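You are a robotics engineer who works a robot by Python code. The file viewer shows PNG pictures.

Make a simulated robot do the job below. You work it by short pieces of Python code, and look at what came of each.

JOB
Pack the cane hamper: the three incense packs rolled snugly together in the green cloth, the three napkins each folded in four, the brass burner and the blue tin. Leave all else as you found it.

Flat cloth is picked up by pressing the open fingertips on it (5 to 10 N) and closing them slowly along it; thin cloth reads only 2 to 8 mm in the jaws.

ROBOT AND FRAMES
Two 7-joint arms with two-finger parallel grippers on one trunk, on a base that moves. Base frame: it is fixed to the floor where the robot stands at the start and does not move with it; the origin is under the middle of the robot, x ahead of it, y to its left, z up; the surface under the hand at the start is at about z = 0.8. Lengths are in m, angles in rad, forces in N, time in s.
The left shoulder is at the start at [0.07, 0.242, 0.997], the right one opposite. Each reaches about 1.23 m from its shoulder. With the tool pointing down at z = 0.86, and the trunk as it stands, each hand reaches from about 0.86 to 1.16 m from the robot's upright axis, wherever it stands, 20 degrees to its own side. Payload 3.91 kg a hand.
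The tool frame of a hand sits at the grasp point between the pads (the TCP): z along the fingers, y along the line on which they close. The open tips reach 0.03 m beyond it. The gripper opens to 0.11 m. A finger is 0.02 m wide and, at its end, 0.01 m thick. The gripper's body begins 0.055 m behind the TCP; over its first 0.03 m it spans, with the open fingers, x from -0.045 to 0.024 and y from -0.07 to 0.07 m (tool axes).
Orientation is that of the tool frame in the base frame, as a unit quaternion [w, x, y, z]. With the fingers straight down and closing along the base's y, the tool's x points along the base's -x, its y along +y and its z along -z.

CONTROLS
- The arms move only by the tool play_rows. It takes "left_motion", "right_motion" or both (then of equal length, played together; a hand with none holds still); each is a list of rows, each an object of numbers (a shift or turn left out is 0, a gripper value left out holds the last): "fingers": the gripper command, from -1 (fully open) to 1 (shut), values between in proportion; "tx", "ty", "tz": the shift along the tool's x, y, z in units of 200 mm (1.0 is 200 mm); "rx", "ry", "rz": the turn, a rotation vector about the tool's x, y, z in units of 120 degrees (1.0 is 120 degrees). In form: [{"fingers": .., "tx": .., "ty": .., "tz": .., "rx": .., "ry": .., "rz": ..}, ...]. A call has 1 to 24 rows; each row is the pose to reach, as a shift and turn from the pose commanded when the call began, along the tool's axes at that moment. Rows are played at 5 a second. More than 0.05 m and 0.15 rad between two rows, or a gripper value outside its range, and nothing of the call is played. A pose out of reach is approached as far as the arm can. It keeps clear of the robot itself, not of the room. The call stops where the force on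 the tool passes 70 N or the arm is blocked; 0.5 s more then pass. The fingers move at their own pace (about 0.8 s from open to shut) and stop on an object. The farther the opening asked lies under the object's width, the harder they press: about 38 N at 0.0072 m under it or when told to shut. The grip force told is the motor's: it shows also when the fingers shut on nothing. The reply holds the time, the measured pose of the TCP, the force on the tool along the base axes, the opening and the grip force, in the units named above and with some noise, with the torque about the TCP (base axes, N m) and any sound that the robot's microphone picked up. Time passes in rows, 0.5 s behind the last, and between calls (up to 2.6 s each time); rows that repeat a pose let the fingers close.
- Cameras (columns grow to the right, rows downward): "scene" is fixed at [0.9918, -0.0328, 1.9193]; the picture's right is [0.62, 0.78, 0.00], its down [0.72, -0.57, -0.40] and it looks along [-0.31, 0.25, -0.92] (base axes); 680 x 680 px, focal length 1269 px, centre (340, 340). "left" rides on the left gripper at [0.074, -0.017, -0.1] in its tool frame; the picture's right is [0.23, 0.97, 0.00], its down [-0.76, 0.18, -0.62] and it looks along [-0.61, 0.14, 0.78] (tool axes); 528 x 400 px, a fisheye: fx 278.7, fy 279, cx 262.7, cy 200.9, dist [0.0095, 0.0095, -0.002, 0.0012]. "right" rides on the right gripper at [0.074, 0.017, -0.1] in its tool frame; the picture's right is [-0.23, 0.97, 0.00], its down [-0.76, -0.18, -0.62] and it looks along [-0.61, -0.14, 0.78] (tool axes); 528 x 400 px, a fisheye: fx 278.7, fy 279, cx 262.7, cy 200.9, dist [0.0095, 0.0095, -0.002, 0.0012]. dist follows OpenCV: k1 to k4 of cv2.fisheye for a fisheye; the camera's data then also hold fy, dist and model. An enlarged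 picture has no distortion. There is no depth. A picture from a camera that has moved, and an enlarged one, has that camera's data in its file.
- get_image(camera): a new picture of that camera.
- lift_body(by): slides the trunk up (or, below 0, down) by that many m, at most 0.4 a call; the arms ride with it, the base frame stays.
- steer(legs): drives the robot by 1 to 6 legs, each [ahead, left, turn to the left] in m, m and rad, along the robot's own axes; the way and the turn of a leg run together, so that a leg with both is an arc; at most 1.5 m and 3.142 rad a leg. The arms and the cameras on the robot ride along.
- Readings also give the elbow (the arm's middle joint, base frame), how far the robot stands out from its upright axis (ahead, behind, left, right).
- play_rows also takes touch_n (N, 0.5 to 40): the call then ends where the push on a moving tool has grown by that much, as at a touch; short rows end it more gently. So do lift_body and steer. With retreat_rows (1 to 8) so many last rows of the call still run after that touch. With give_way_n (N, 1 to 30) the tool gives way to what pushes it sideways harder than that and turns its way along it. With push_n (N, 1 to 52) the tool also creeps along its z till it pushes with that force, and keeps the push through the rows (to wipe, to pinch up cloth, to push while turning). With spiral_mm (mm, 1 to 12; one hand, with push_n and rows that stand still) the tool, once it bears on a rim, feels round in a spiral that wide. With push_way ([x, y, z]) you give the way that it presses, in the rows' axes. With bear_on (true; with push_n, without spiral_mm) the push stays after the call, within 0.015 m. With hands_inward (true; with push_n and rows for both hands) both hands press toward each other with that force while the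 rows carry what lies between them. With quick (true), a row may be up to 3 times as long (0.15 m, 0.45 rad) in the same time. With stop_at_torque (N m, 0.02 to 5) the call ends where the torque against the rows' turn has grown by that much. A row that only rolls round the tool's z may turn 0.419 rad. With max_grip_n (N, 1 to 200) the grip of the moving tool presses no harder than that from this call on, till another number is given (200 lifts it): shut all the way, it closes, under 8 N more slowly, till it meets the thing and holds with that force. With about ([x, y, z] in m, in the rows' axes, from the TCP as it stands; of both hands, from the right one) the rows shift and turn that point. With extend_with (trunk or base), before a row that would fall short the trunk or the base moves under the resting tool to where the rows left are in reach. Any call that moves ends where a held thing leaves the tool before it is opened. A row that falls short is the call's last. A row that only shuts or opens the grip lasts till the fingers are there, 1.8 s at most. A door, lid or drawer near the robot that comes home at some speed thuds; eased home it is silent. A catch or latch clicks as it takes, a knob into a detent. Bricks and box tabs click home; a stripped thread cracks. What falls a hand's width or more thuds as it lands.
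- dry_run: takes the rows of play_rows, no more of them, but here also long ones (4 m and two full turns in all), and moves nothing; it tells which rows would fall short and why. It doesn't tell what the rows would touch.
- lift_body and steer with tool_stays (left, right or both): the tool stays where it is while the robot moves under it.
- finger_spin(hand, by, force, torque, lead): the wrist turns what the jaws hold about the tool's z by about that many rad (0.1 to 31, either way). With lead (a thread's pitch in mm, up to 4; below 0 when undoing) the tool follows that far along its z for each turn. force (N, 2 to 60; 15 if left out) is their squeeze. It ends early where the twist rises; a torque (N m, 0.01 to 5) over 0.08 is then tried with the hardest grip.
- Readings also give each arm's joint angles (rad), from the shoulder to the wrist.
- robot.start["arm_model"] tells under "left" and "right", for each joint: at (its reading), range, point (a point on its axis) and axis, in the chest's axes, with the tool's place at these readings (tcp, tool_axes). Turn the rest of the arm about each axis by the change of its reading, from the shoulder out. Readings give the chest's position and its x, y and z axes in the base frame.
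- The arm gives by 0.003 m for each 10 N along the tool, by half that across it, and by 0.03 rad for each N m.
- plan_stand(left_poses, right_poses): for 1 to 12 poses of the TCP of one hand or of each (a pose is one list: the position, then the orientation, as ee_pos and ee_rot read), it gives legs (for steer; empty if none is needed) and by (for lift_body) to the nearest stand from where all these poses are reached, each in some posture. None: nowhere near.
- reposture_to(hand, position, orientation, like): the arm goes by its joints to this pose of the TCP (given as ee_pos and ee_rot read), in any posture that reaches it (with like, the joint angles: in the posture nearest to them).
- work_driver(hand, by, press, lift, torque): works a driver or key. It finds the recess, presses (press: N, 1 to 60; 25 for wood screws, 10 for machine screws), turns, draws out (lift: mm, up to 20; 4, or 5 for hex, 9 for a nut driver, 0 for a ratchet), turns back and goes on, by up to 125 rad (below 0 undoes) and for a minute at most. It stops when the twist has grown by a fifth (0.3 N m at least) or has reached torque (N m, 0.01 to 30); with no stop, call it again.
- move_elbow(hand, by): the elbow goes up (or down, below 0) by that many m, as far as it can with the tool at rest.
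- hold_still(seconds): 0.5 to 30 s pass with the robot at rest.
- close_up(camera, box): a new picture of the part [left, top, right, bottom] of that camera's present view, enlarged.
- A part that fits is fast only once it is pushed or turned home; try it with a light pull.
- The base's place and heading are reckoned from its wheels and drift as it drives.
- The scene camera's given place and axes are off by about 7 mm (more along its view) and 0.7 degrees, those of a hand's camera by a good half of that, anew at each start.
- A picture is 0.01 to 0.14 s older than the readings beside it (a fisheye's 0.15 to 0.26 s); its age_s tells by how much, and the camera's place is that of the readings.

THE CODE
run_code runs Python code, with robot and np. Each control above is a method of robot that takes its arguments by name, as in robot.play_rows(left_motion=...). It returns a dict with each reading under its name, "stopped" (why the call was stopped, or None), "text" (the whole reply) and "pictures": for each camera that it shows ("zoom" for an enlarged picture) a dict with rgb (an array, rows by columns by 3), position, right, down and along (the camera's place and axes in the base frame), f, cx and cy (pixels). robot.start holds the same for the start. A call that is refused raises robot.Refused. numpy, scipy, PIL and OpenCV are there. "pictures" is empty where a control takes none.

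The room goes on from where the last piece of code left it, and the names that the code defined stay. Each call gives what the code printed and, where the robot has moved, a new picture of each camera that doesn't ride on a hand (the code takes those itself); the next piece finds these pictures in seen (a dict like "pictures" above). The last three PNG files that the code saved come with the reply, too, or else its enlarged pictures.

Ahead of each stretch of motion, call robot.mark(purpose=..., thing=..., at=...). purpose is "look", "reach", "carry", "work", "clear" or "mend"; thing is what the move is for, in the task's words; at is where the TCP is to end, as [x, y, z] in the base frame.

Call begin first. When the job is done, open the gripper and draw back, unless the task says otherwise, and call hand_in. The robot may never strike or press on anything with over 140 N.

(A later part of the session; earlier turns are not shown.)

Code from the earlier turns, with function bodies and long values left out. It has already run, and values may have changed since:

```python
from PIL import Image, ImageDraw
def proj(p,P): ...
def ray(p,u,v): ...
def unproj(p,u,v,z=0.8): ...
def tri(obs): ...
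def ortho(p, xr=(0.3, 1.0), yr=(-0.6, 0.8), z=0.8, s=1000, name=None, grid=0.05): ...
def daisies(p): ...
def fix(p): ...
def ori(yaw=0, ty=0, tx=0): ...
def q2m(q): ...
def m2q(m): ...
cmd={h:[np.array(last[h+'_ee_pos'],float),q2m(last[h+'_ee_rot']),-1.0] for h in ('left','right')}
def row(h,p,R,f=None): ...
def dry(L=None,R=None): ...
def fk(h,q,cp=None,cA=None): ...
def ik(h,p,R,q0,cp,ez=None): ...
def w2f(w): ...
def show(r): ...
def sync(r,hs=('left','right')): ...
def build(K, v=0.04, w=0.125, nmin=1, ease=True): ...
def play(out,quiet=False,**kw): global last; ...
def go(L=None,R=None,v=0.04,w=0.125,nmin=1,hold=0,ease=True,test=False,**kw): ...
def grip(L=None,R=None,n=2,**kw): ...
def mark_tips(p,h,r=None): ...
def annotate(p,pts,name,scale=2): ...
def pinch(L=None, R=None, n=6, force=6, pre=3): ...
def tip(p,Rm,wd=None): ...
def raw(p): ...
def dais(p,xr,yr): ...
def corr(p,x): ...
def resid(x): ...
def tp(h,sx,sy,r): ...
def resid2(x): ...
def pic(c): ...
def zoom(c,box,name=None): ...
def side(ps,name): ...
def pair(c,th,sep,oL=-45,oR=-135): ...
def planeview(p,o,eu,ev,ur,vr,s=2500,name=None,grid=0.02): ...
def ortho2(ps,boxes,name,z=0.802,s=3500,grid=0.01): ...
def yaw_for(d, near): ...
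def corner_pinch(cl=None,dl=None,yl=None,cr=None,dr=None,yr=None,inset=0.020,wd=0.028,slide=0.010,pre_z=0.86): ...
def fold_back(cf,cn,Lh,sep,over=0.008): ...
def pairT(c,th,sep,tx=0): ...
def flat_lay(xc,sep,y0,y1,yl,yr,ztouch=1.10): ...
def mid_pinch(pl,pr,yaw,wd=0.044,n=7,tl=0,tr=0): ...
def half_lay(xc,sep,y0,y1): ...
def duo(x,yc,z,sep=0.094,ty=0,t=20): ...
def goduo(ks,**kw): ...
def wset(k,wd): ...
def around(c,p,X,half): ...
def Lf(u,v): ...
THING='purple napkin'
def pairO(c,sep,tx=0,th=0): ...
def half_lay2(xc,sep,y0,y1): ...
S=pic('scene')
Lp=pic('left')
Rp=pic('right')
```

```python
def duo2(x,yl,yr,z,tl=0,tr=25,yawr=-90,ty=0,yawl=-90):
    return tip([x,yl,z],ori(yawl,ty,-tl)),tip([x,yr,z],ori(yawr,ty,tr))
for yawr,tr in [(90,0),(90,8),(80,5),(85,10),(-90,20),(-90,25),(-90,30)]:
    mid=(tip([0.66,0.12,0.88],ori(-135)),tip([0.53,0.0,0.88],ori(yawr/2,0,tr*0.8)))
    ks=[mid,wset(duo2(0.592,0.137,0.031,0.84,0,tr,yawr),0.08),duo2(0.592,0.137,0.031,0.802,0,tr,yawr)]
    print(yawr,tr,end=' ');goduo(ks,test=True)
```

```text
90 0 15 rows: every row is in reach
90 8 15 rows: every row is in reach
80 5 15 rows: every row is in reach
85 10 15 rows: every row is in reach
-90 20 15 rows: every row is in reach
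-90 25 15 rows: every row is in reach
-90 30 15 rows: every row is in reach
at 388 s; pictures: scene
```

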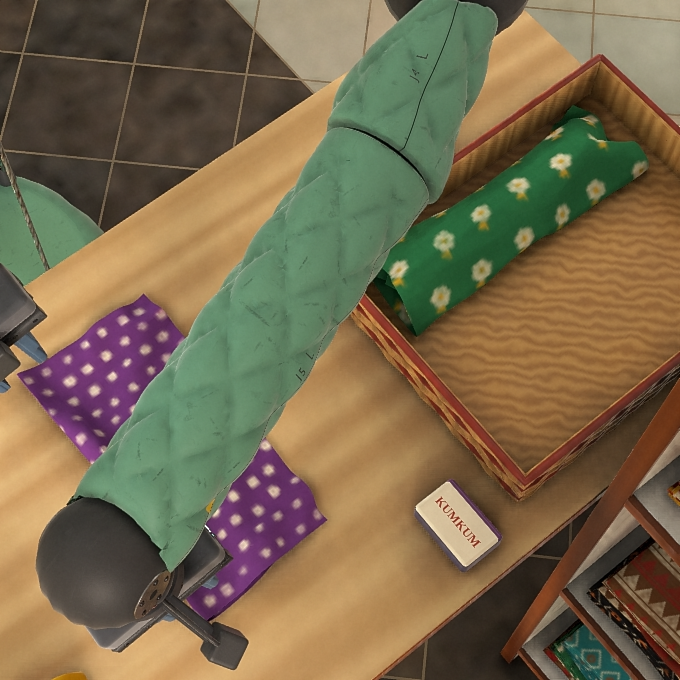

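```python
for yawr,tr,yr in [(-90,0,0.031),(90,0,0.05),(90,0,0.07),(90,0,0.09)]:
    mid=(tip([0.66,0.12,0.88],ori(-135)),tip([0.53,0.0,0.88],ori(yawr/2,0,tr*0.8)))
    ks=[mid,wset(duo2(0.592,0.137,yr,0.84,0,tr,yawr),0.08),duo2(0.592,0.137,yr,0.802,0,tr,yawr)]
    print(yawr,tr,yr,end=' ');goduo(ks,test=True)
for yawr,tr in [(90,0),(90,6),(90,12)]:
    mid=(tip([0.66,0.12,0.88],ori(-135)),tip([0.53,0.0,0.88],ori(yawr/2,0,tr*0.8)))
    ks=[mid,wset(duo2(0.592,0.137,0.031,0.84,0,tr,yawr),0.08),duo2(0.592,0.137,0.031,0.802,0,tr,yawr),duo2(0.592,0.137,0.031,1.0,0,tr,yawr),duo2(0.655,0.436,0.330,1.02,0,tr,yawr),duo2(0.655,0.436,0.330,0.95,0,tr,yawr),duo2(0.795,0.436,0.330,0.82,0,tr,yawr,-4)]
    print(yawr,tr,end=' ');goduo(ks,test=True)
```

```text
-90 0 0.031 15 rows: left hand would fall short: row 12, 13, 14, 15 (row 12: the arm would meet the other arm; short by 0.005 m and 0.052 rad; another posture of the arm reaches the last pose; with extend_with the robot looks for a place from which the rows are in reach)
90 0 0.05 15 rows: every row is in reach
90 0 0.07 15 rows: left hand would fall short: row 15 (row 15: the arm would meet the other arm; short by 0.016 m and 0.0 rad; another posture of the arm reaches the last pose; with extend_with the robot looks for a place from which the rows are in reach)
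right hand would fall short: row 12, 13, 14, 15 (row 12: the arm would meet the other arm; short by 0.007 m and 0.052 rad; another posture of the arm reaches the last pose; with extend_with the robot looks for a place from which the rows are in reach)
90 0 0.09 15 rows: left hand would fall short: row 12 (row 12: the arm would meet the other arm; short by 0.008 m and 0.07 rad; another posture of the arm reaches the last pose; with extend_with the robot looks for a place from which the rows are in reach)
right hand would fall short: row 12 (row 12: the arm would meet the other arm; short by 0.012 m and 0.07 rad; another posture of the arm reaches the last pose; with extend_with the robot looks for a place from which the rows are in reach)
90 0 41 rows: right hand would fall short: row 13, 14, 15, 16, 17, 18, 19, 20, 21, 22, 23, 24 (row 13: joint 7 at its end (1 is at the shoulder); short by 0.062 m and 0.0 rad; the last pose is in reach with the trunk moved by -0.05 m; with extend_with the robot looks for a place from which the rows are in reach)
90 6 41 rows: right hand would fall short: row 13, 14, 15, 16, 17, 18, 19, 20, 21, 22, 23, 24 (row 13: joint 7 at its end (1 is at the shoulder); short by 0.05 m and 0.0 rad; the last pose is in reach with the trunk moved by -0.05 m; with extend_with the robot looks for a place from which the rows are in reach)
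90 12 41 rows: right hand would fall short: row 13, 14, 15, 16, 17, 18, 19, 20, 21, 22, 23, 24 (row 13: joint 3, 7 at its end (1 is at the shoulder); short by 0.023 m and 0.0 rad; the last pose is in reach with the trunk moved by -0.05 m; with extend_with the robot looks for a place from which the rows are in reach)
at 388 s; pictures: scene
```

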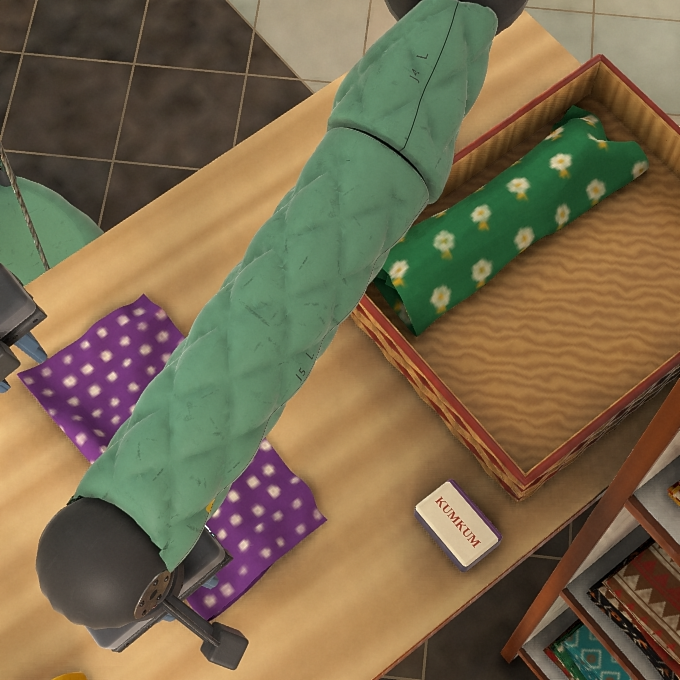

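```python
print(robot.start['arm_model']['right'].keys() if isinstance(robot.start['arm_model']['right'],dict) else '')
for yawr,tr,yaw2,tr2 in [(90,8,80,12),(90,8,75,15),(90,8,90,22),(85,8,70,15),(-90,26,-90,26)]:
    mid=(tip([0.66,0.12,0.88],ori(-135)),tip([0.53,0.0,0.88],ori(yawr/2,0,tr*0.8)))
    ks=[mid,wset(duo2(0.592,0.137,0.031,0.84,0,tr,yawr),0.08),duo2(0.592,0.137,0.031,0.802,0,tr,yawr),duo2(0.592,0.137,0.031,0.98,0,tr2,yaw2),duo2(0.655,0.436,0.330,1.02,0,tr2,yaw2),duo2(0.655,0.436,0.330,0.95,0,tr2,yaw2),duo2(0.795,0.436,0.330,0.82,0,tr2,yaw2,-4)]
    print(yawr,tr,yaw2,tr2,end=' ');goduo(ks,test=True)
print(robot.start['arm_model']['right'])
```

```text
dict_keys(['at', 'range', 'point', 'axis', 'slides', 'tcp', 'tool_axes'])
90 8 80 12 40 rows: right hand would fall short: row 22, 23, 24 (row 22: joint 7 at its end (1 is at the shoulder); short by 0.046 m and 0.017 rad; the last pose is in reach with the trunk moved by -0.05 m; with extend_with the robot looks for a place from which the rows are in reach)
90 8 75 15 40 rows: right hand would fall short: row 23, 24 (row 23: joint 7 at its end (1 is at the shoulder); short by 0.028 m and 0.0 rad; the last pose is in reach with the trunk moved by -0.05 m; with extend_with the robot looks for a place from which the rows are in reach)
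90 8 90 22 40 rows: right hand would fall short: row 14, 15, 16, 17, 18, 19, 20, 21, 22, 23, 24 (row 14: joint 3, 7 at its end (1 is at the shoulder); short by 0.024 m and 0.035 rad; the last pose is in reach with the trunk moved by -0.05 m; with extend_with the robot looks for a place from which the rows are in reach)
85 8 70 15 40 rows: right hand would fall short: row 24 (row 24: joint 7 at its end (1 is at the shoulder); short by 0.053 m and 0.017 rad; the last pose is in reach with the trunk moved by -0.05 m; with extend_with the robot looks for a place from which the rows are in reach)
-90 26 -90 26 40 rows: every row is in reach
{'at': [1.8977, 0.56549, -1.48615, 1.94308, -1.22278, 1.70466, -1.72805], 'range': [[-1.15192, 2.96706], [-0.40143, 2.56563], [-2.56563, 2.56563], [0.03491, 2.51327], [-2.86234, 2.86234], [-2.00713, 2.00713], [-3.00197, 3.00197]], 'point': [[0.0619, -0.1584, 0.0008], [0.0619, -0.245, 0.0006], [0.1913, -0.3321, 0.0454], [0.5108, -0.504, 0.1596], [0.5694, -0.3549, 0.1949], [0.6216, -0.0228, 0.2422], [0.6224, -0.0226, 0.1872]], 'axis': [[0.0, -1.0, -0.0025], [0.3288, 0.0024, -0.9444], [0.7974, -0.5365, 0.2762], [-0.3704, -0.0737, 0.926], [0.1538, 0.9782, 0.1393], [-0.9875, 0.1573, -0.0142], [0.015, 0.0036, -0.9999]], 'slides': [False, False, False, False, False, False, False], 'tcp': [0.6244, -0.0221, 0.0522], 'tool_axes': [[-0.9999, 0.0006, -0.015], [0.0006, 1.0, 0.0036], [0.015, 0.0036, -0.9999]]}
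at 388 s; pictures: scene
```

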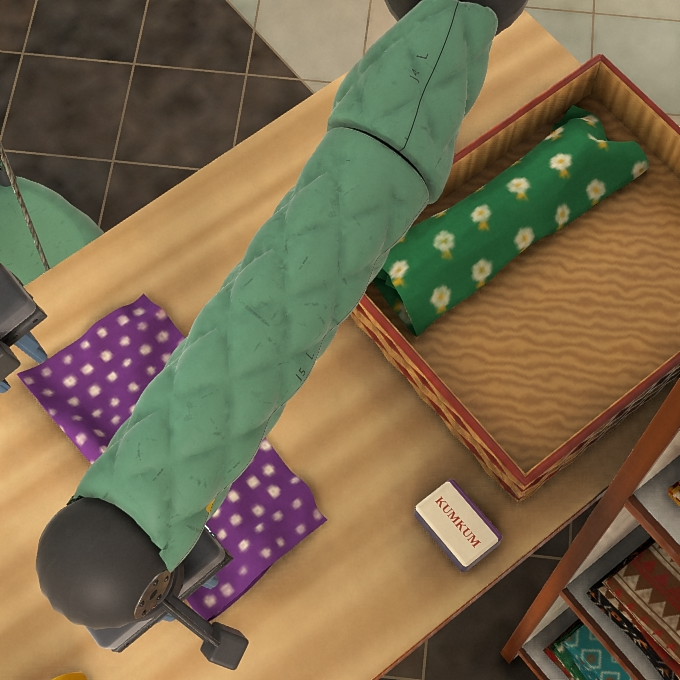

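```python
mid=(tip([0.66,0.125,0.875],ori(-135),0.06),tip([0.52,0.015,0.875],ori(-45,0,20),0.06))
ks=[mid,wset(duo2(0.592,0.137,0.031,0.835,0,27,-90),0.074)]
robot.mark(purpose='reach',thing=THING,at=[0.592,0.137,0.8345])
goduo(ks+[duo2(0.592,0.137,0.031,0.802,0,27,-90),duo2(0.592,0.137,0.031,0.98,0,27,-90),duo2(0.79,0.436,0.330,1.0,0,27,-90,-20),duo2(0.80,0.436,0.330,0.92,0,27,-90,-20),duo2(0.69,0.436,0.330,0.82,0,27,-90,-22)],test=True)
r=goduo(ks,v=0.03)
S=pic('scene');Lp=pic('left');Rp=pic('right')
side([Lp,Rp],'b.png')
ortho2([S,Lp,Rp],[((0.40,0.80),(-0.05,0.25))]*3,'c.png',0.803,1500,0.05)
```

```text
41 rows: every row is in reach
t=391.5 stop=None
 l p=[0.5917 0.1365 0.8638] F=[0.5 0.1 0.2] w=0.073 g=0.0 err=[-0.3 -0.5 -1.2] a=0.5 q=[ 0.77  0.75 -1.27  2.03  0.94 -1.57 -0.39]
 r p=[0.5925 0.0179 0.8601] F=[-0.2  0.5  0.1] w=0.073 g=0.0 err=[ 0.5  0.5 -1.6] a=0.3 q=[ 1.2   0.63 -1.83  1.96 -1.99  0.8  -0.16]
at 392 s; pictures: scene, b.png, c.png
```

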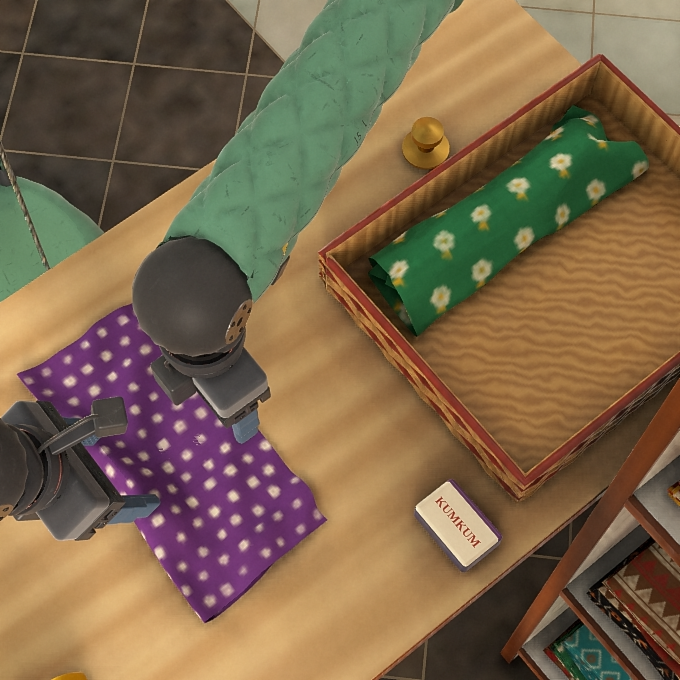

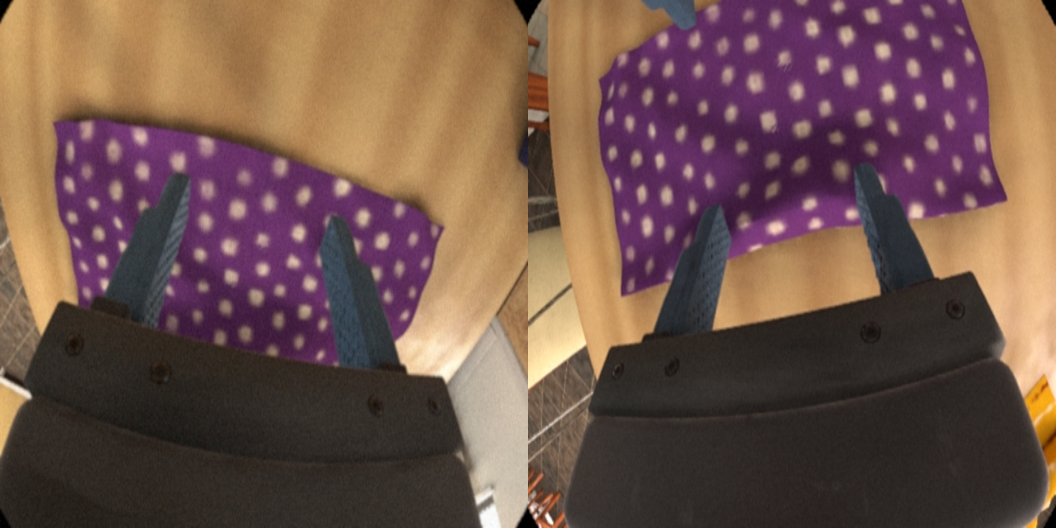

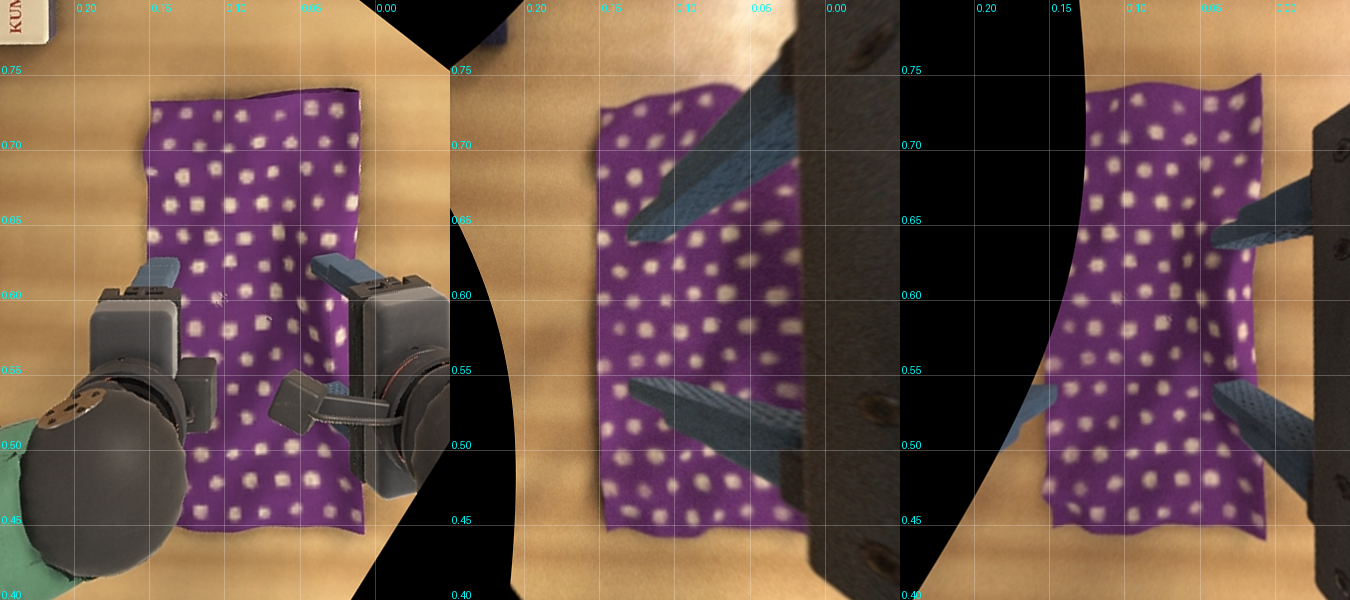

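```python
Z=zoom('left',[40,80,460,290]);
im=Z['rgb'].astype(float); im=(255*(im/255)**0.7).astype(np.uint8)
Z1=zoom('left',[160,90,360,230]);im1=Z1['rgb'].astype(float); im1=(255*(im1/255)**0.7).astype(np.uint8)
Image.fromarray(im1).resize((im1.shape[1]*2,im1.shape[0]*2)).save('a.png')
Image.fromarray(im).resize((im.shape[1]*2,im.shape[0]*2)).save('b.png')
```

```text
at 392 s; pictures: a.png, b.png
```

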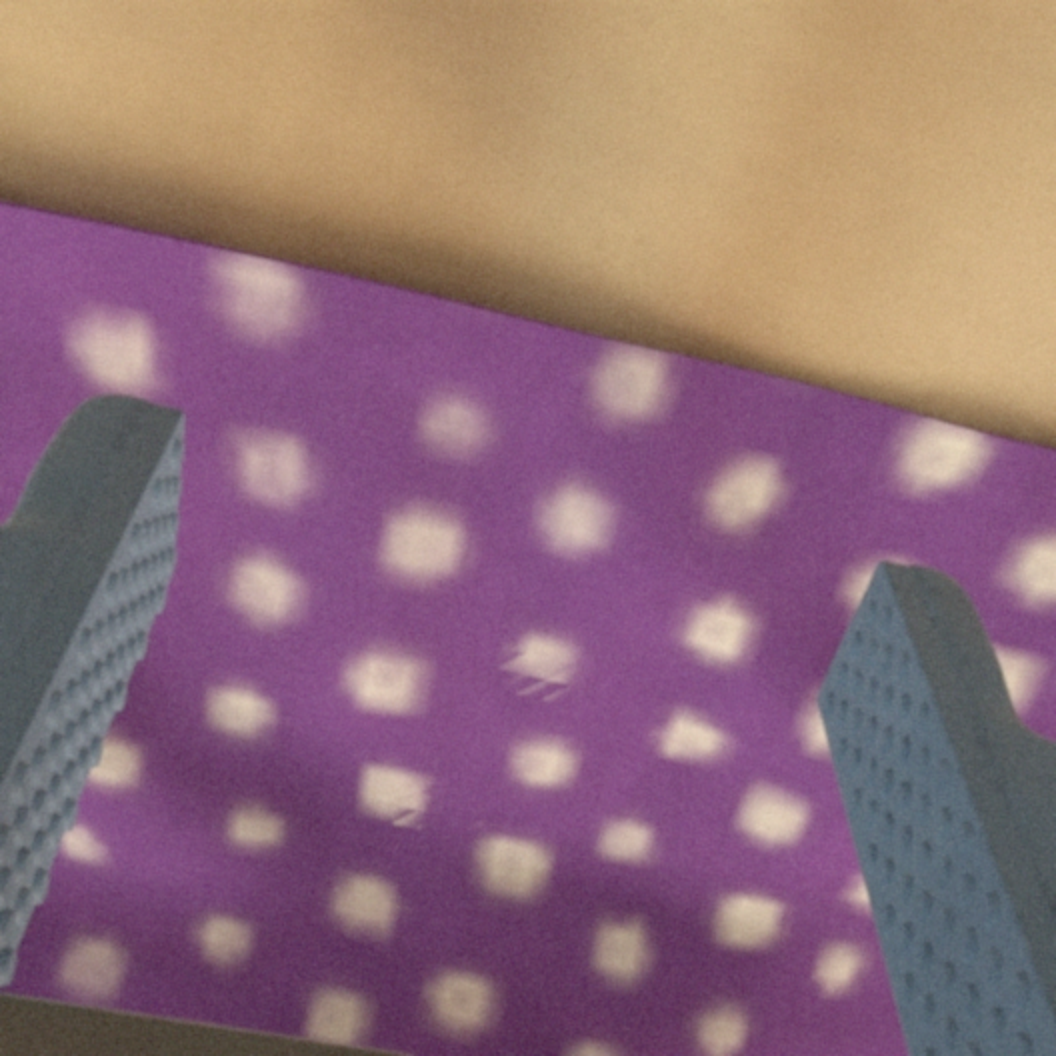

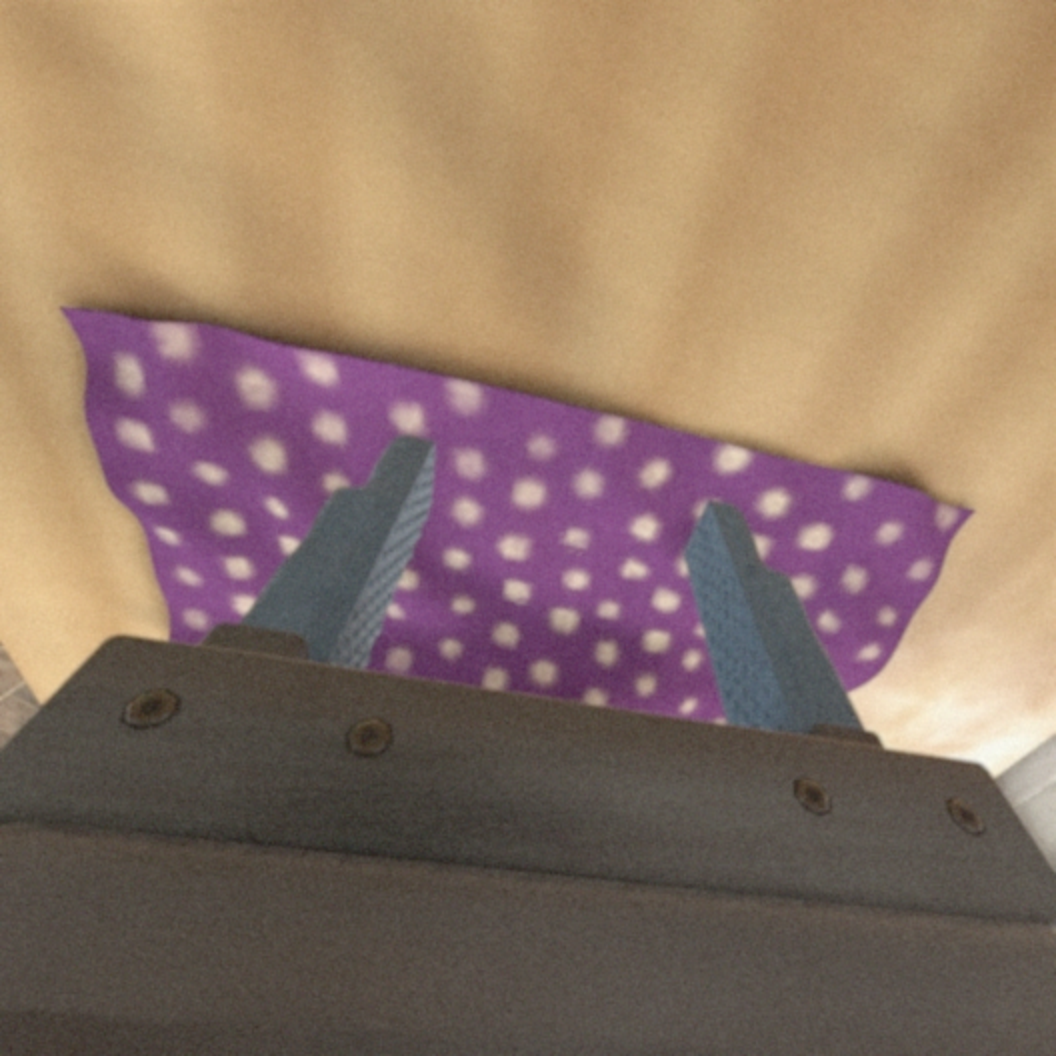

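```python
ks=[(tip([0.592,0.131,0.8065],ori(-90)),tip([0.592,0.038,0.811],ori(-90,0,27)))]
goduo(ks,v=0.012,quiet=True)
robot.mark(purpose='work',thing=THING,at=[0.592,0.131,0.832])
def squeeze(w1,n,force=7,pre=3,hs=('left','right'),fin=False):
    out={}
    for h in hs:
        p,Rm,f=cmd[h]; w0=(1-f)*0.055
        out[h]=[(p,Rm,f)]*pre+[(p,Rm,w2f(w0+(w1-w0)*(i+1)/n)) for i in range(n)]+([(p,Rm,1.0)] if fin else [])
    return play(out,push_n=force,max_grip_n=200)
r=squeeze(0.026,7)
S=pic('scene');Lp=pic('left');Rp=pic('right')
side([Lp,Rp],'b.png')
Z1=zoom('left',[160,110,360,280]);im1=Z1['rgb'].astype(float); im1=(255*(im1/255)**0.7).astype(np.uint8)
Image.fromarray(im1).resize((900,900)).save('a.png')
```

```text
t=397.9 stop=None
 l p=[0.5917 0.1306 0.8324] F=[ 1.  -0.9  6.1] w=0.0243 g=1.0 err=[-0.3 -0.4 -4.1] a=0.3 q=[ 0.74  0.74 -1.29  1.98  0.9  -1.52 -0.4 ]
 r p=[0.5927 0.0278 0.8324] F=[-1.1  0.3  8.8] w=0.0245 g=1.7 err=[ 0.7  3.4 -5.3] a=0.4 q=[ 1.16  0.6  -1.83  1.92 -2.01  0.78 -0.18]
at 398 s; pictures: scene, b.png, a.png
```

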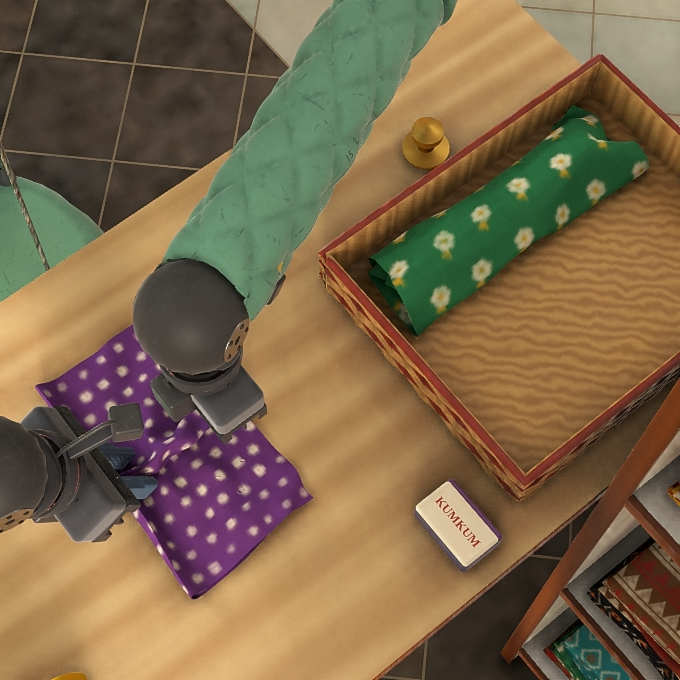

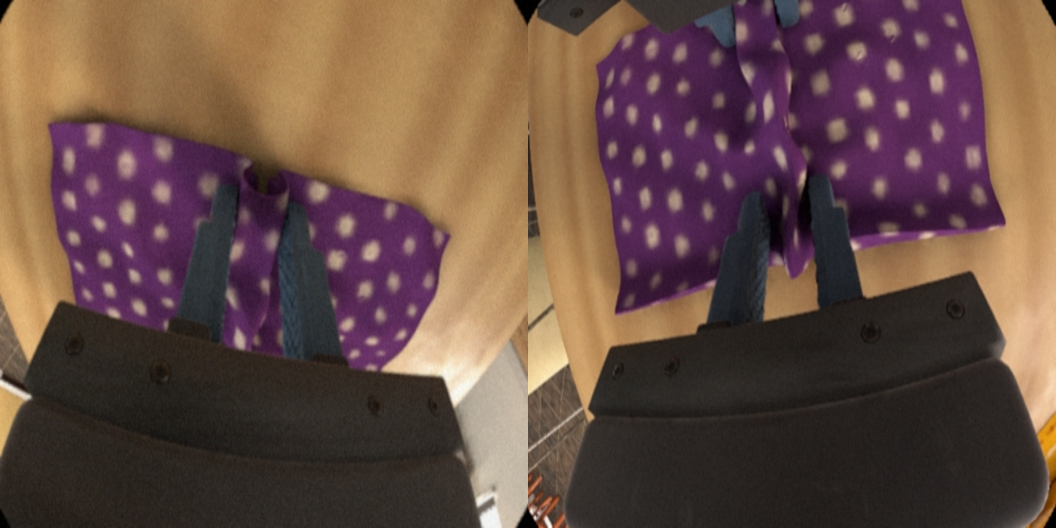

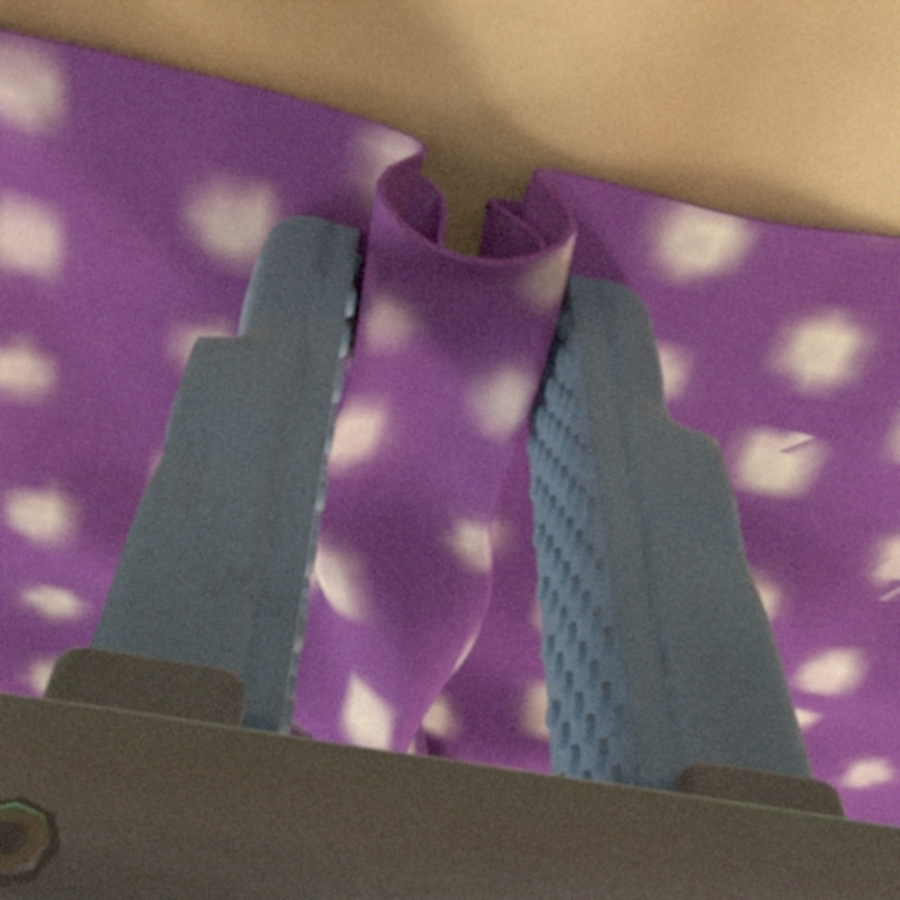

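```python
r=squeeze(0.0,4,pre=0,fin=True)
pl=cmd['left'][0]+0.03*cmd['left'][1][:,2];pr=cmd['right'][0]+0.03*cmd['right'][1][:,2];print(pl,pr)
Z1=zoom('left',[160,110,360,280]);im1=Z1['rgb'].astype(float); im1=(255*(im1/255)**0.7).astype(np.uint8)
Image.fromarray(im1).resize((700,700)).save('a.png')
if r['left_opening']>0.001 if 'left_opening' in r else True:
    print([k for k in r.keys()])
```

```text
t=404.6 stop=None
 l p=[0.5917 0.1302 0.8325] F=[ 0.6 -0.3  4.7] w=0.006 g=5.6 err=[ 0.  -0.4  0.1] a=0.2 q=[ 0.74  0.74 -1.29  1.98  0.91 -1.53 -0.4 ]
 r p=[0.5927 0.0282 0.8325] F=[ 0.2 -0.3  9.3] w=0.0025 g=36.2 err=[0.  0.4 0.1] a=0.3 q=[ 1.15  0.6  -1.83  1.92 -2.01  0.78 -0.17]
[0.5916 0.1302 0.8025] [0.5928 0.0419 0.8058]
['stopped', 'text', 'clock', 'left_ee_pos', 'left_ee_rot', 'left_ft_force', 'left_mean force', 'left_torque', 'left_width', 'left_gripper_force', 'left_joint angles', 'left_elbow', 'right_ee_pos', 'right_ee_rot', 'right_ft_force', 'right_mean force', 'right_torque', 'right_width', 'right_gripper_force', 'right_joint angles', 'right_elbow', "left joints allow a turn about the tool's z of", "right joints allow a turn about the tool's z of", 'trunk travel left (down, up)', 'robot x, y, heading', 'stands out', 'chest position', 'chest axes', 'pictures']
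at 405 s; pictures: scene, a.png
```

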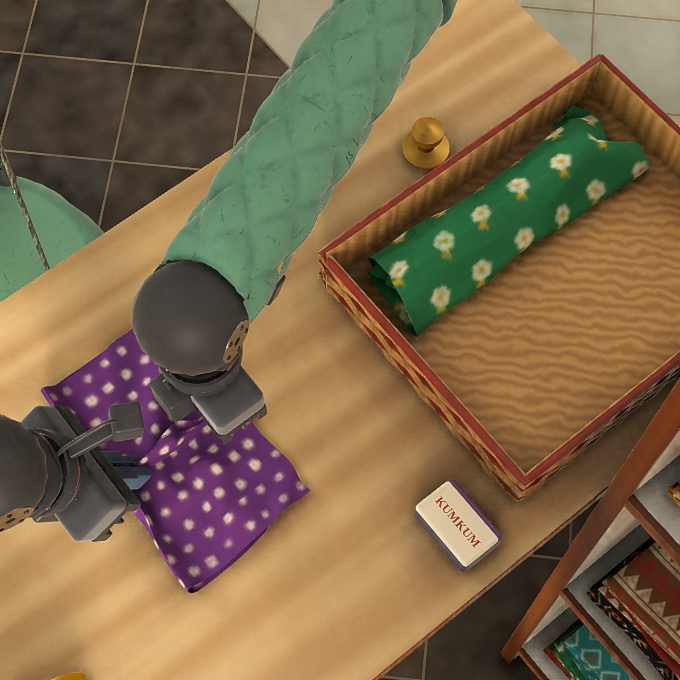

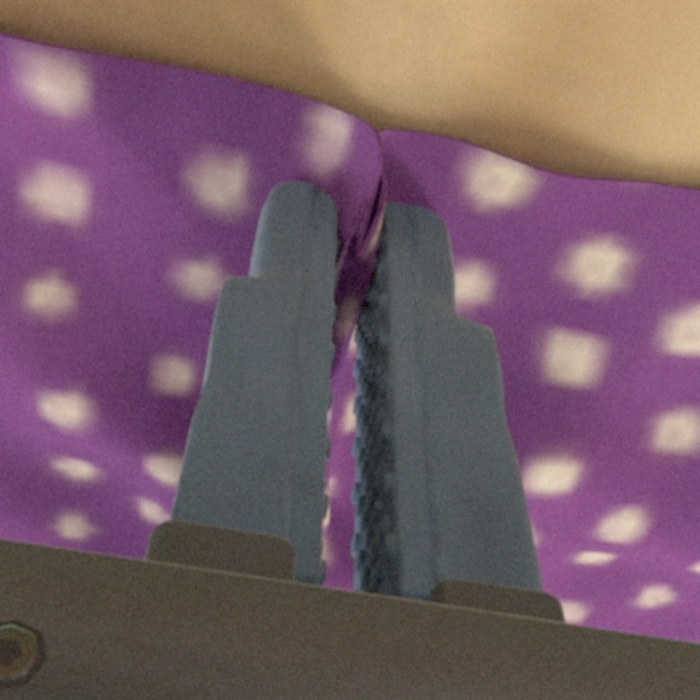

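```python
r=grip(0.0,0.0,n=2)
if r['left_width']>0.001 and r['left_gripper_force']>25:
    r=goduo([(tip([0.592,0.131,0.845],ori(-90)),tip([0.592,0.041,0.846],ori(-90,0,27)))],v=0.012)
S=pic('scene');Lp=pic('left');Rp=pic('right')
side([Lp,Rp],'b.png')
Z1=zoom('left',[130,80,400,300]);im1=Z1['rgb'].astype(float); im1=(255*(im1/255)**0.7).astype(np.uint8)
Image.fromarray(im1).resize((800,800)).save('a.png')
```

```text
t=405.1 stop=None
 l p=[0.5917 0.1302 0.8324] F=[0.6 0.  5.8] w=0.006 g=5.9 err=[ 0.   0.  -0.1] a=0.0 q=[ 0.74  0.74 -1.29  1.98  0.9  -1.53 -0.4 ]
 r p=[0.5927 0.0282 0.8325] F=[-0.1 -0.3  8. ] w=0.0025 g=35.8 err=[0. 0. 0.] a=0.2 q=[ 1.16  0.6  -1.83  1.92 -2.01  0.78 -0.17]
at 405 s; pictures: scene, b.png, a.png
```

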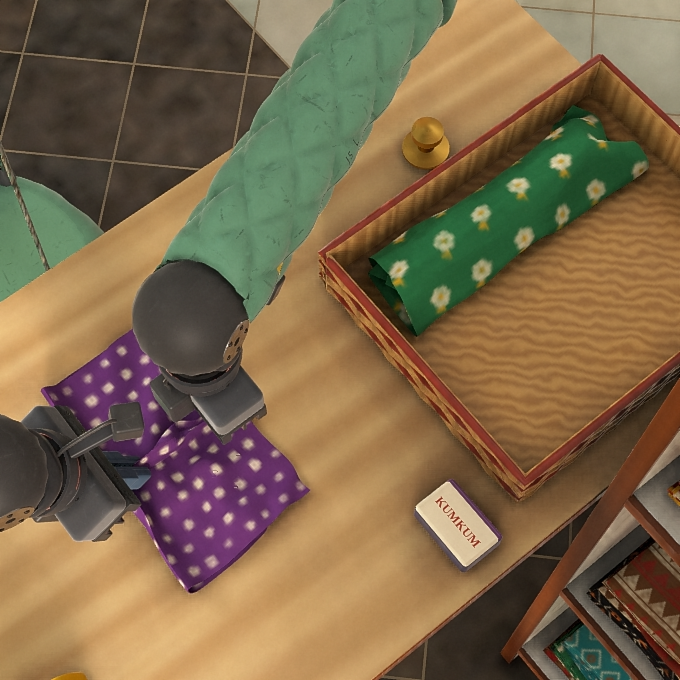

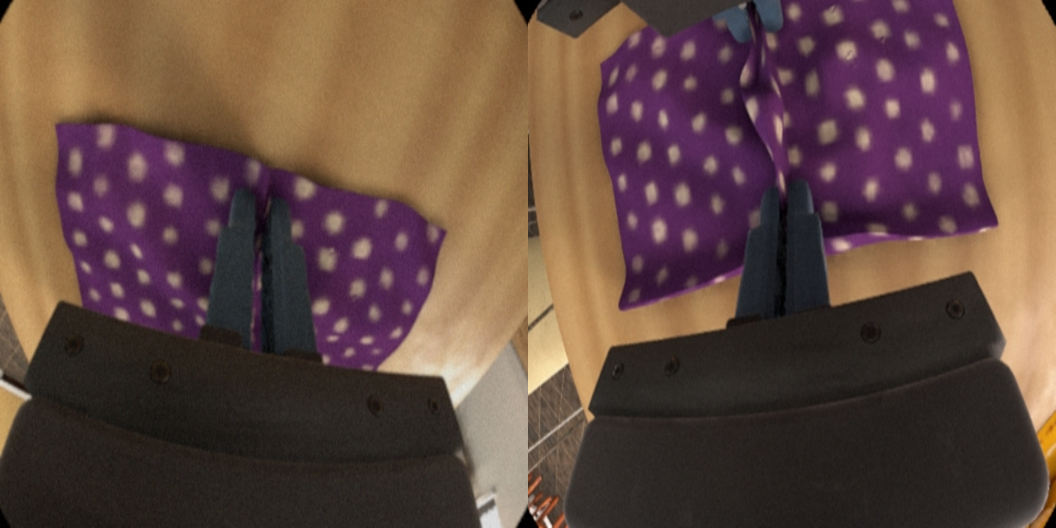

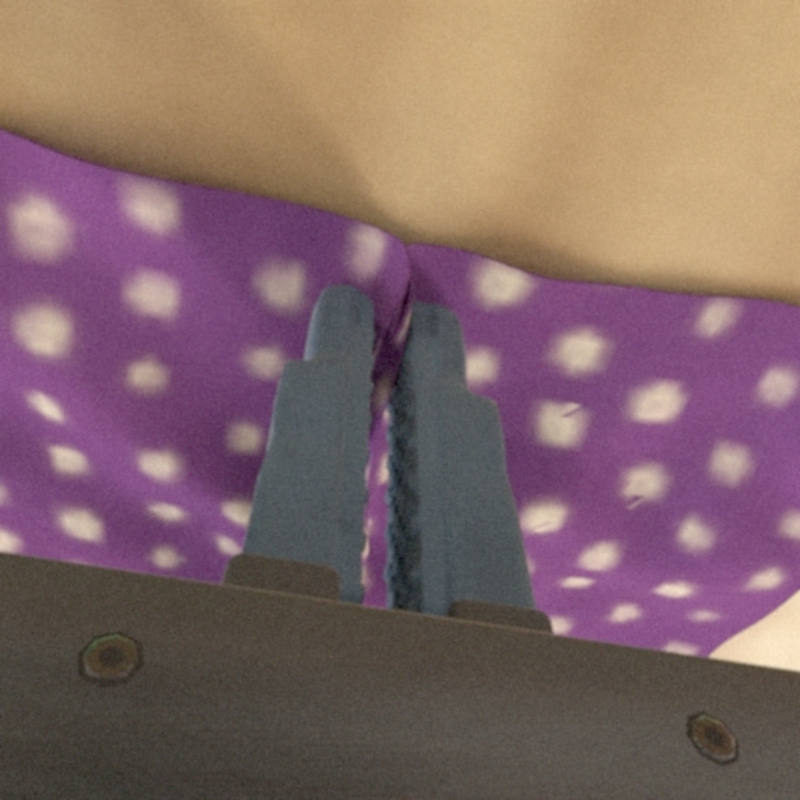

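```python
r=goduo([(tip([0.592,0.131,0.845],ori(-90)),tip([0.592,0.041,0.846],ori(-90,0,27)))],v=0.012)
S=pic('scene');Lp=pic('left');Rp=pic('right')
side([Lp,Rp],'b.png')
Z1=zoom('left',[130,60,400,300]);im1=Z1['rgb'].astype(float); im1=(255*(im1/255)**0.7).astype(np.uint8)
Image.fromarray(im1).resize((800,800)).save('a.png')
```

```text
t=406.6 stop=None
 l p=[0.5917 0.1318 0.8728] F=[-0.1 -0.2  0.1] w=0.0055 g=3.6 err=[-0.3  0.8 -2.2] a=0.4 q=[ 0.77  0.75 -1.26  2.04  0.94 -1.58 -0.37]
 r p=[0.5923 0.0273 0.8705] F=[-0.4  0.4  0. ] w=0.0022 g=35.3 err=[ 0.3 -0.1 -2.2] a=0.5 q=[ 1.19  0.62 -1.8   1.97 -1.98  0.83 -0.15]
at 407 s; pictures: scene, b.png, a.png
```

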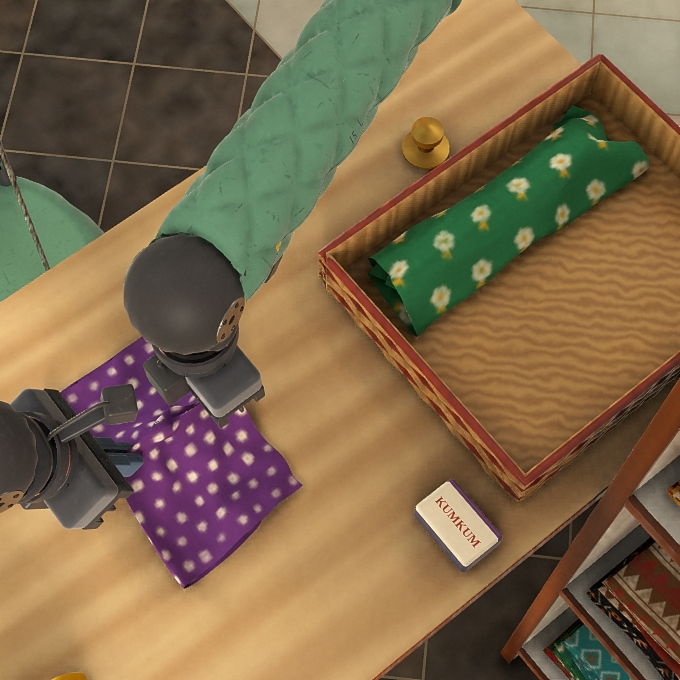

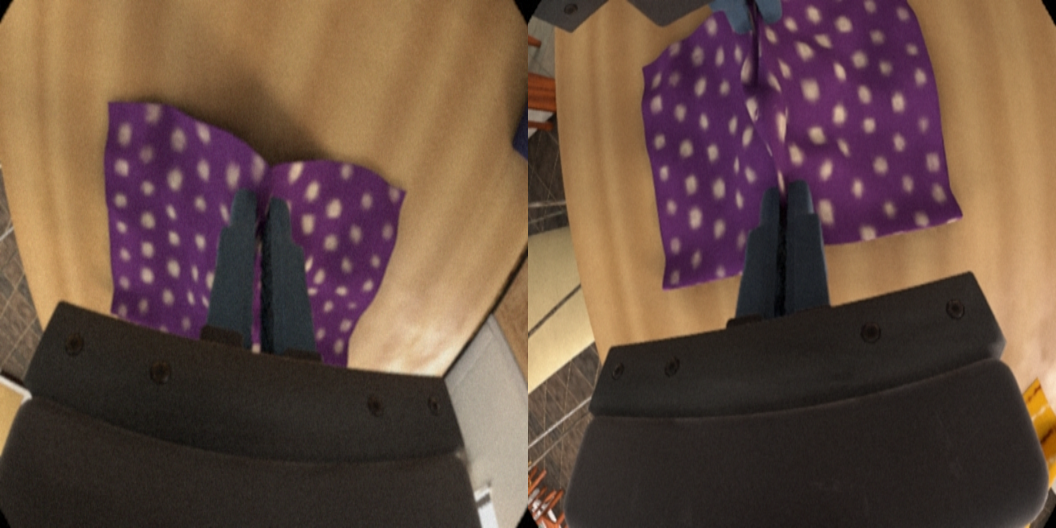

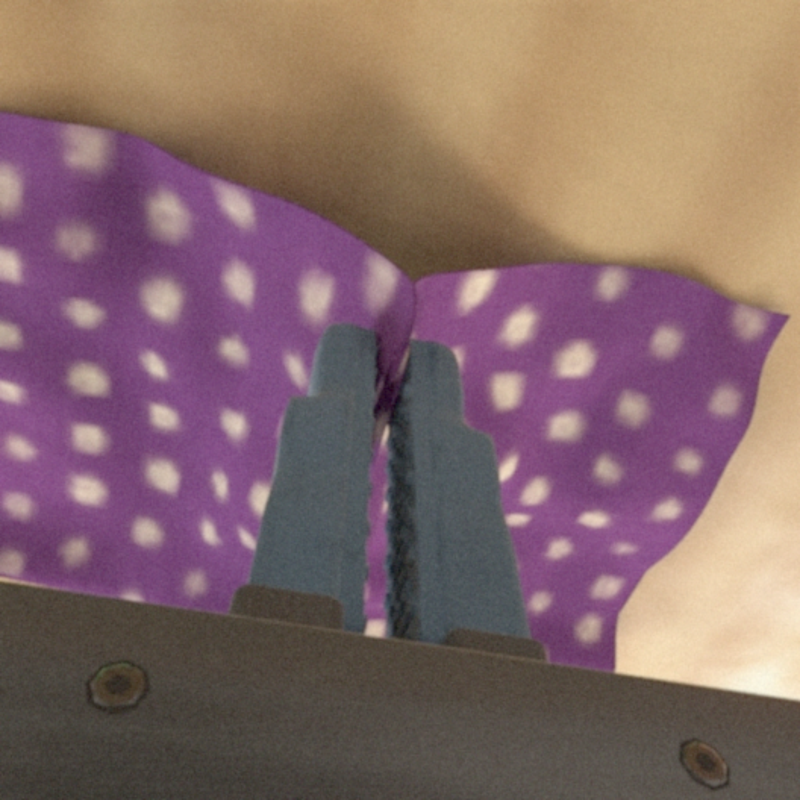

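```python
robot.mark(purpose='carry',thing=THING,at=[0.785,0.43,1.02])
r=goduo([duo2(0.595,0.133,0.042,0.93,0,27),duo2(0.61,0.165,0.074,0.99,0,27,-90,-3)],v=[0.02,0.025])
S=pic('scene');Lp=pic('left');Rp=pic('right')
side([Lp,Rp],'b.png')
Z1=zoom('left',[160,60,360,260]);im1=Z1['rgb'].astype(float); im1=(255*(im1/255)**0.7).astype(np.uint8)
Image.fromarray(im1).resize((800,800)).save('a.png')
```

```text
t=409.6 stop=None
 l p=[0.6084 0.1657 1.0174] F=[ 0.1  0.  -0.2] w=0.0055 g=4.4 err=[-0.   0.7 -2.6] a=0.4 q=[ 0.9   0.83 -1.14  2.18  1.1  -1.72 -0.35]
 r p=[0.608  0.0611 1.014 ] F=[-0.2  0.2  0. ] w=0.0022 g=35.7 err=[-0.4  0.7 -2.7] a=0.3 q=[ 1.35  0.6  -1.71  2.08 -1.91  0.96 -0.03]
at 411 s; pictures: scene, b.png, a.png
```

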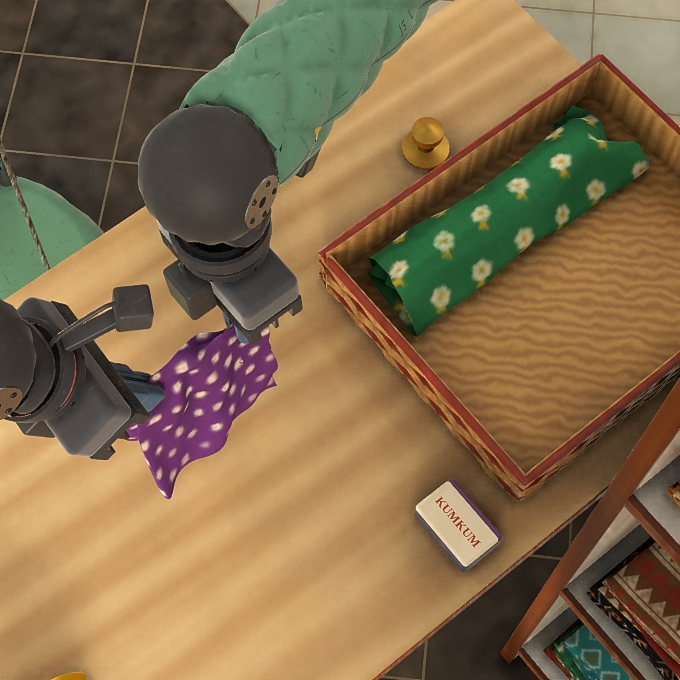

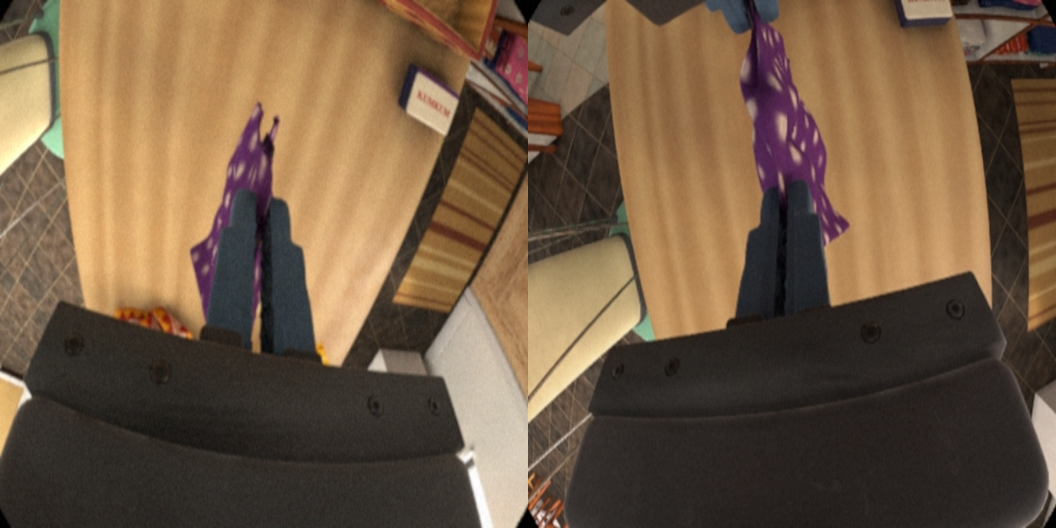

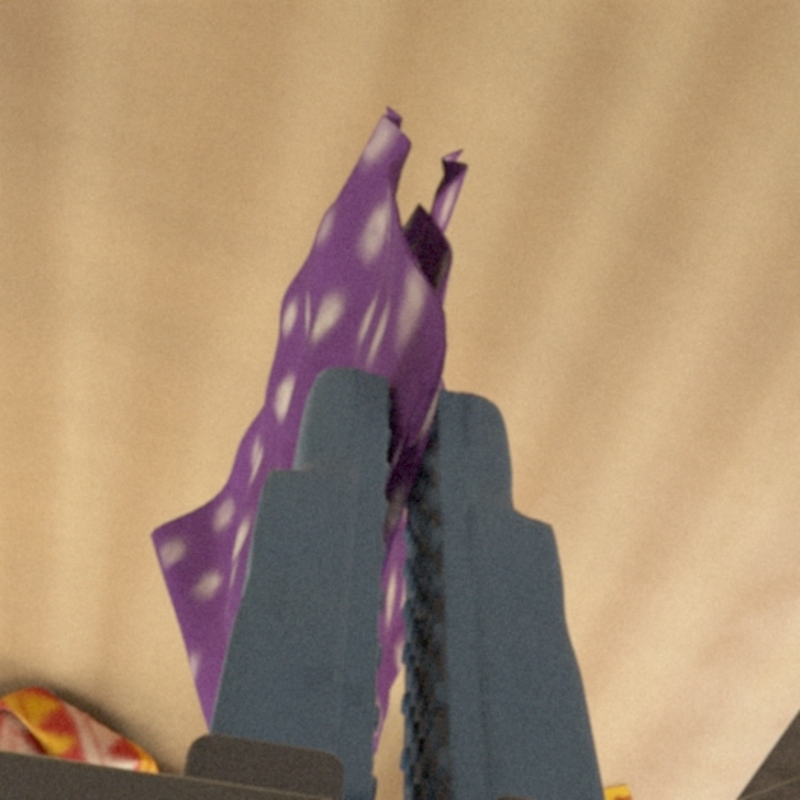

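```python
Sz=zoom('scene',[100,310,300,510]);Rz=zoom('right',[180,0,380,260]);
Image.fromarray(Sz['rgb']).save('b.png');Image.fromarray(Rz['rgb']).save('c.png')
f=528/800
print('-x corner',tri([(Z1,152*f,535*f),(S,127,437)]))
print('+x corner',tri([(Rp,322,222),(S,167,497)]))
print('open corners',tri([(Z1,388*f,108*f),(S,272,335)]),tri([(Z1,462*f,150*f),(S,276,383)]))
```

```text
-x corner (array([0.5715, 0.0463, 0.8612]), [0.009256920922593278, 0.009256920922593304])
+x corner (array([0.6545, 0.0266, 0.9301]), [0.01886766644733556, 0.018867666447335563])
open corners (array([0.6025, 0.1929, 0.9168]), [0.0004261694366783559, 0.0004261694366784161]) (array([0.6246, 0.1781, 0.8733]), [0.0003388295717096441, 0.0003388295717097005])
at 411 s; pictures: b.png, c.png
```

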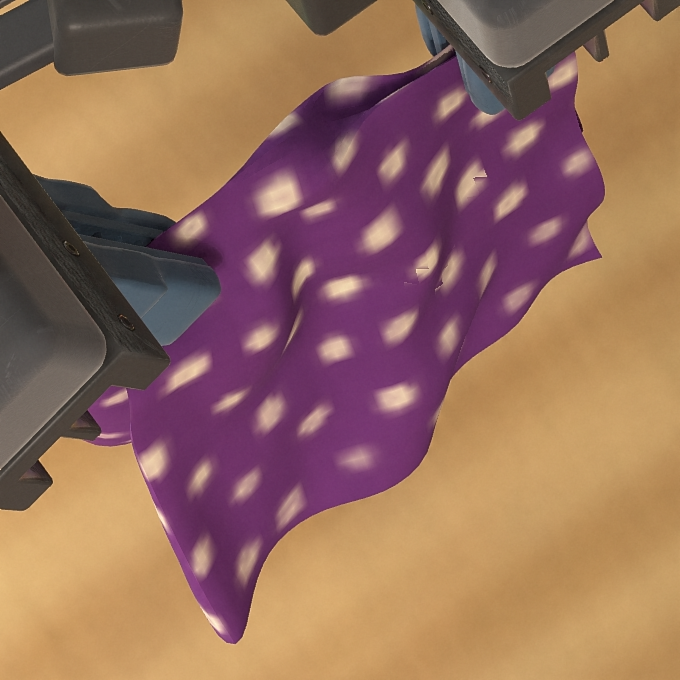

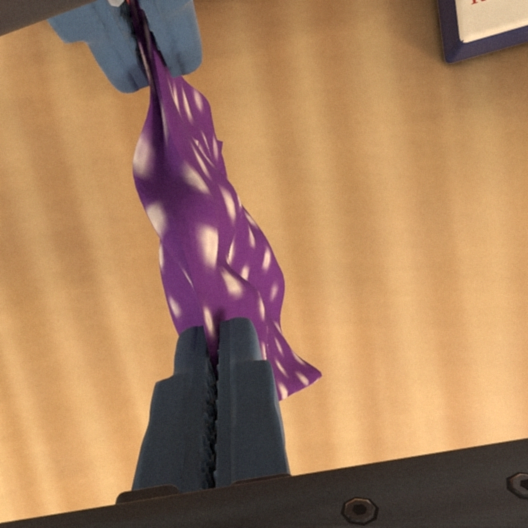

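```python
def hk(x,z,ty=0,yr=0.341,s=0.091,tr=27): return duo2(x,yr+s,yr,z,0,tr,-90,ty)
ksA=[duo2(0.575,0.33,0.239,1.005,0,27,-90,-3),hk(0.565,0.995,-3)]
ksB=[hk(0.60,0.965,-2),hk(0.665,0.935,0),hk(0.725,0.88,2),hk(0.762,0.836,3),hk(0.770,0.822,3)]
goduo(ksA+ksB+[hk(0.792,0.84,0)],test=True)
```

```text
16 rows: every row is in reach
at 411 s; pictures: scene
```

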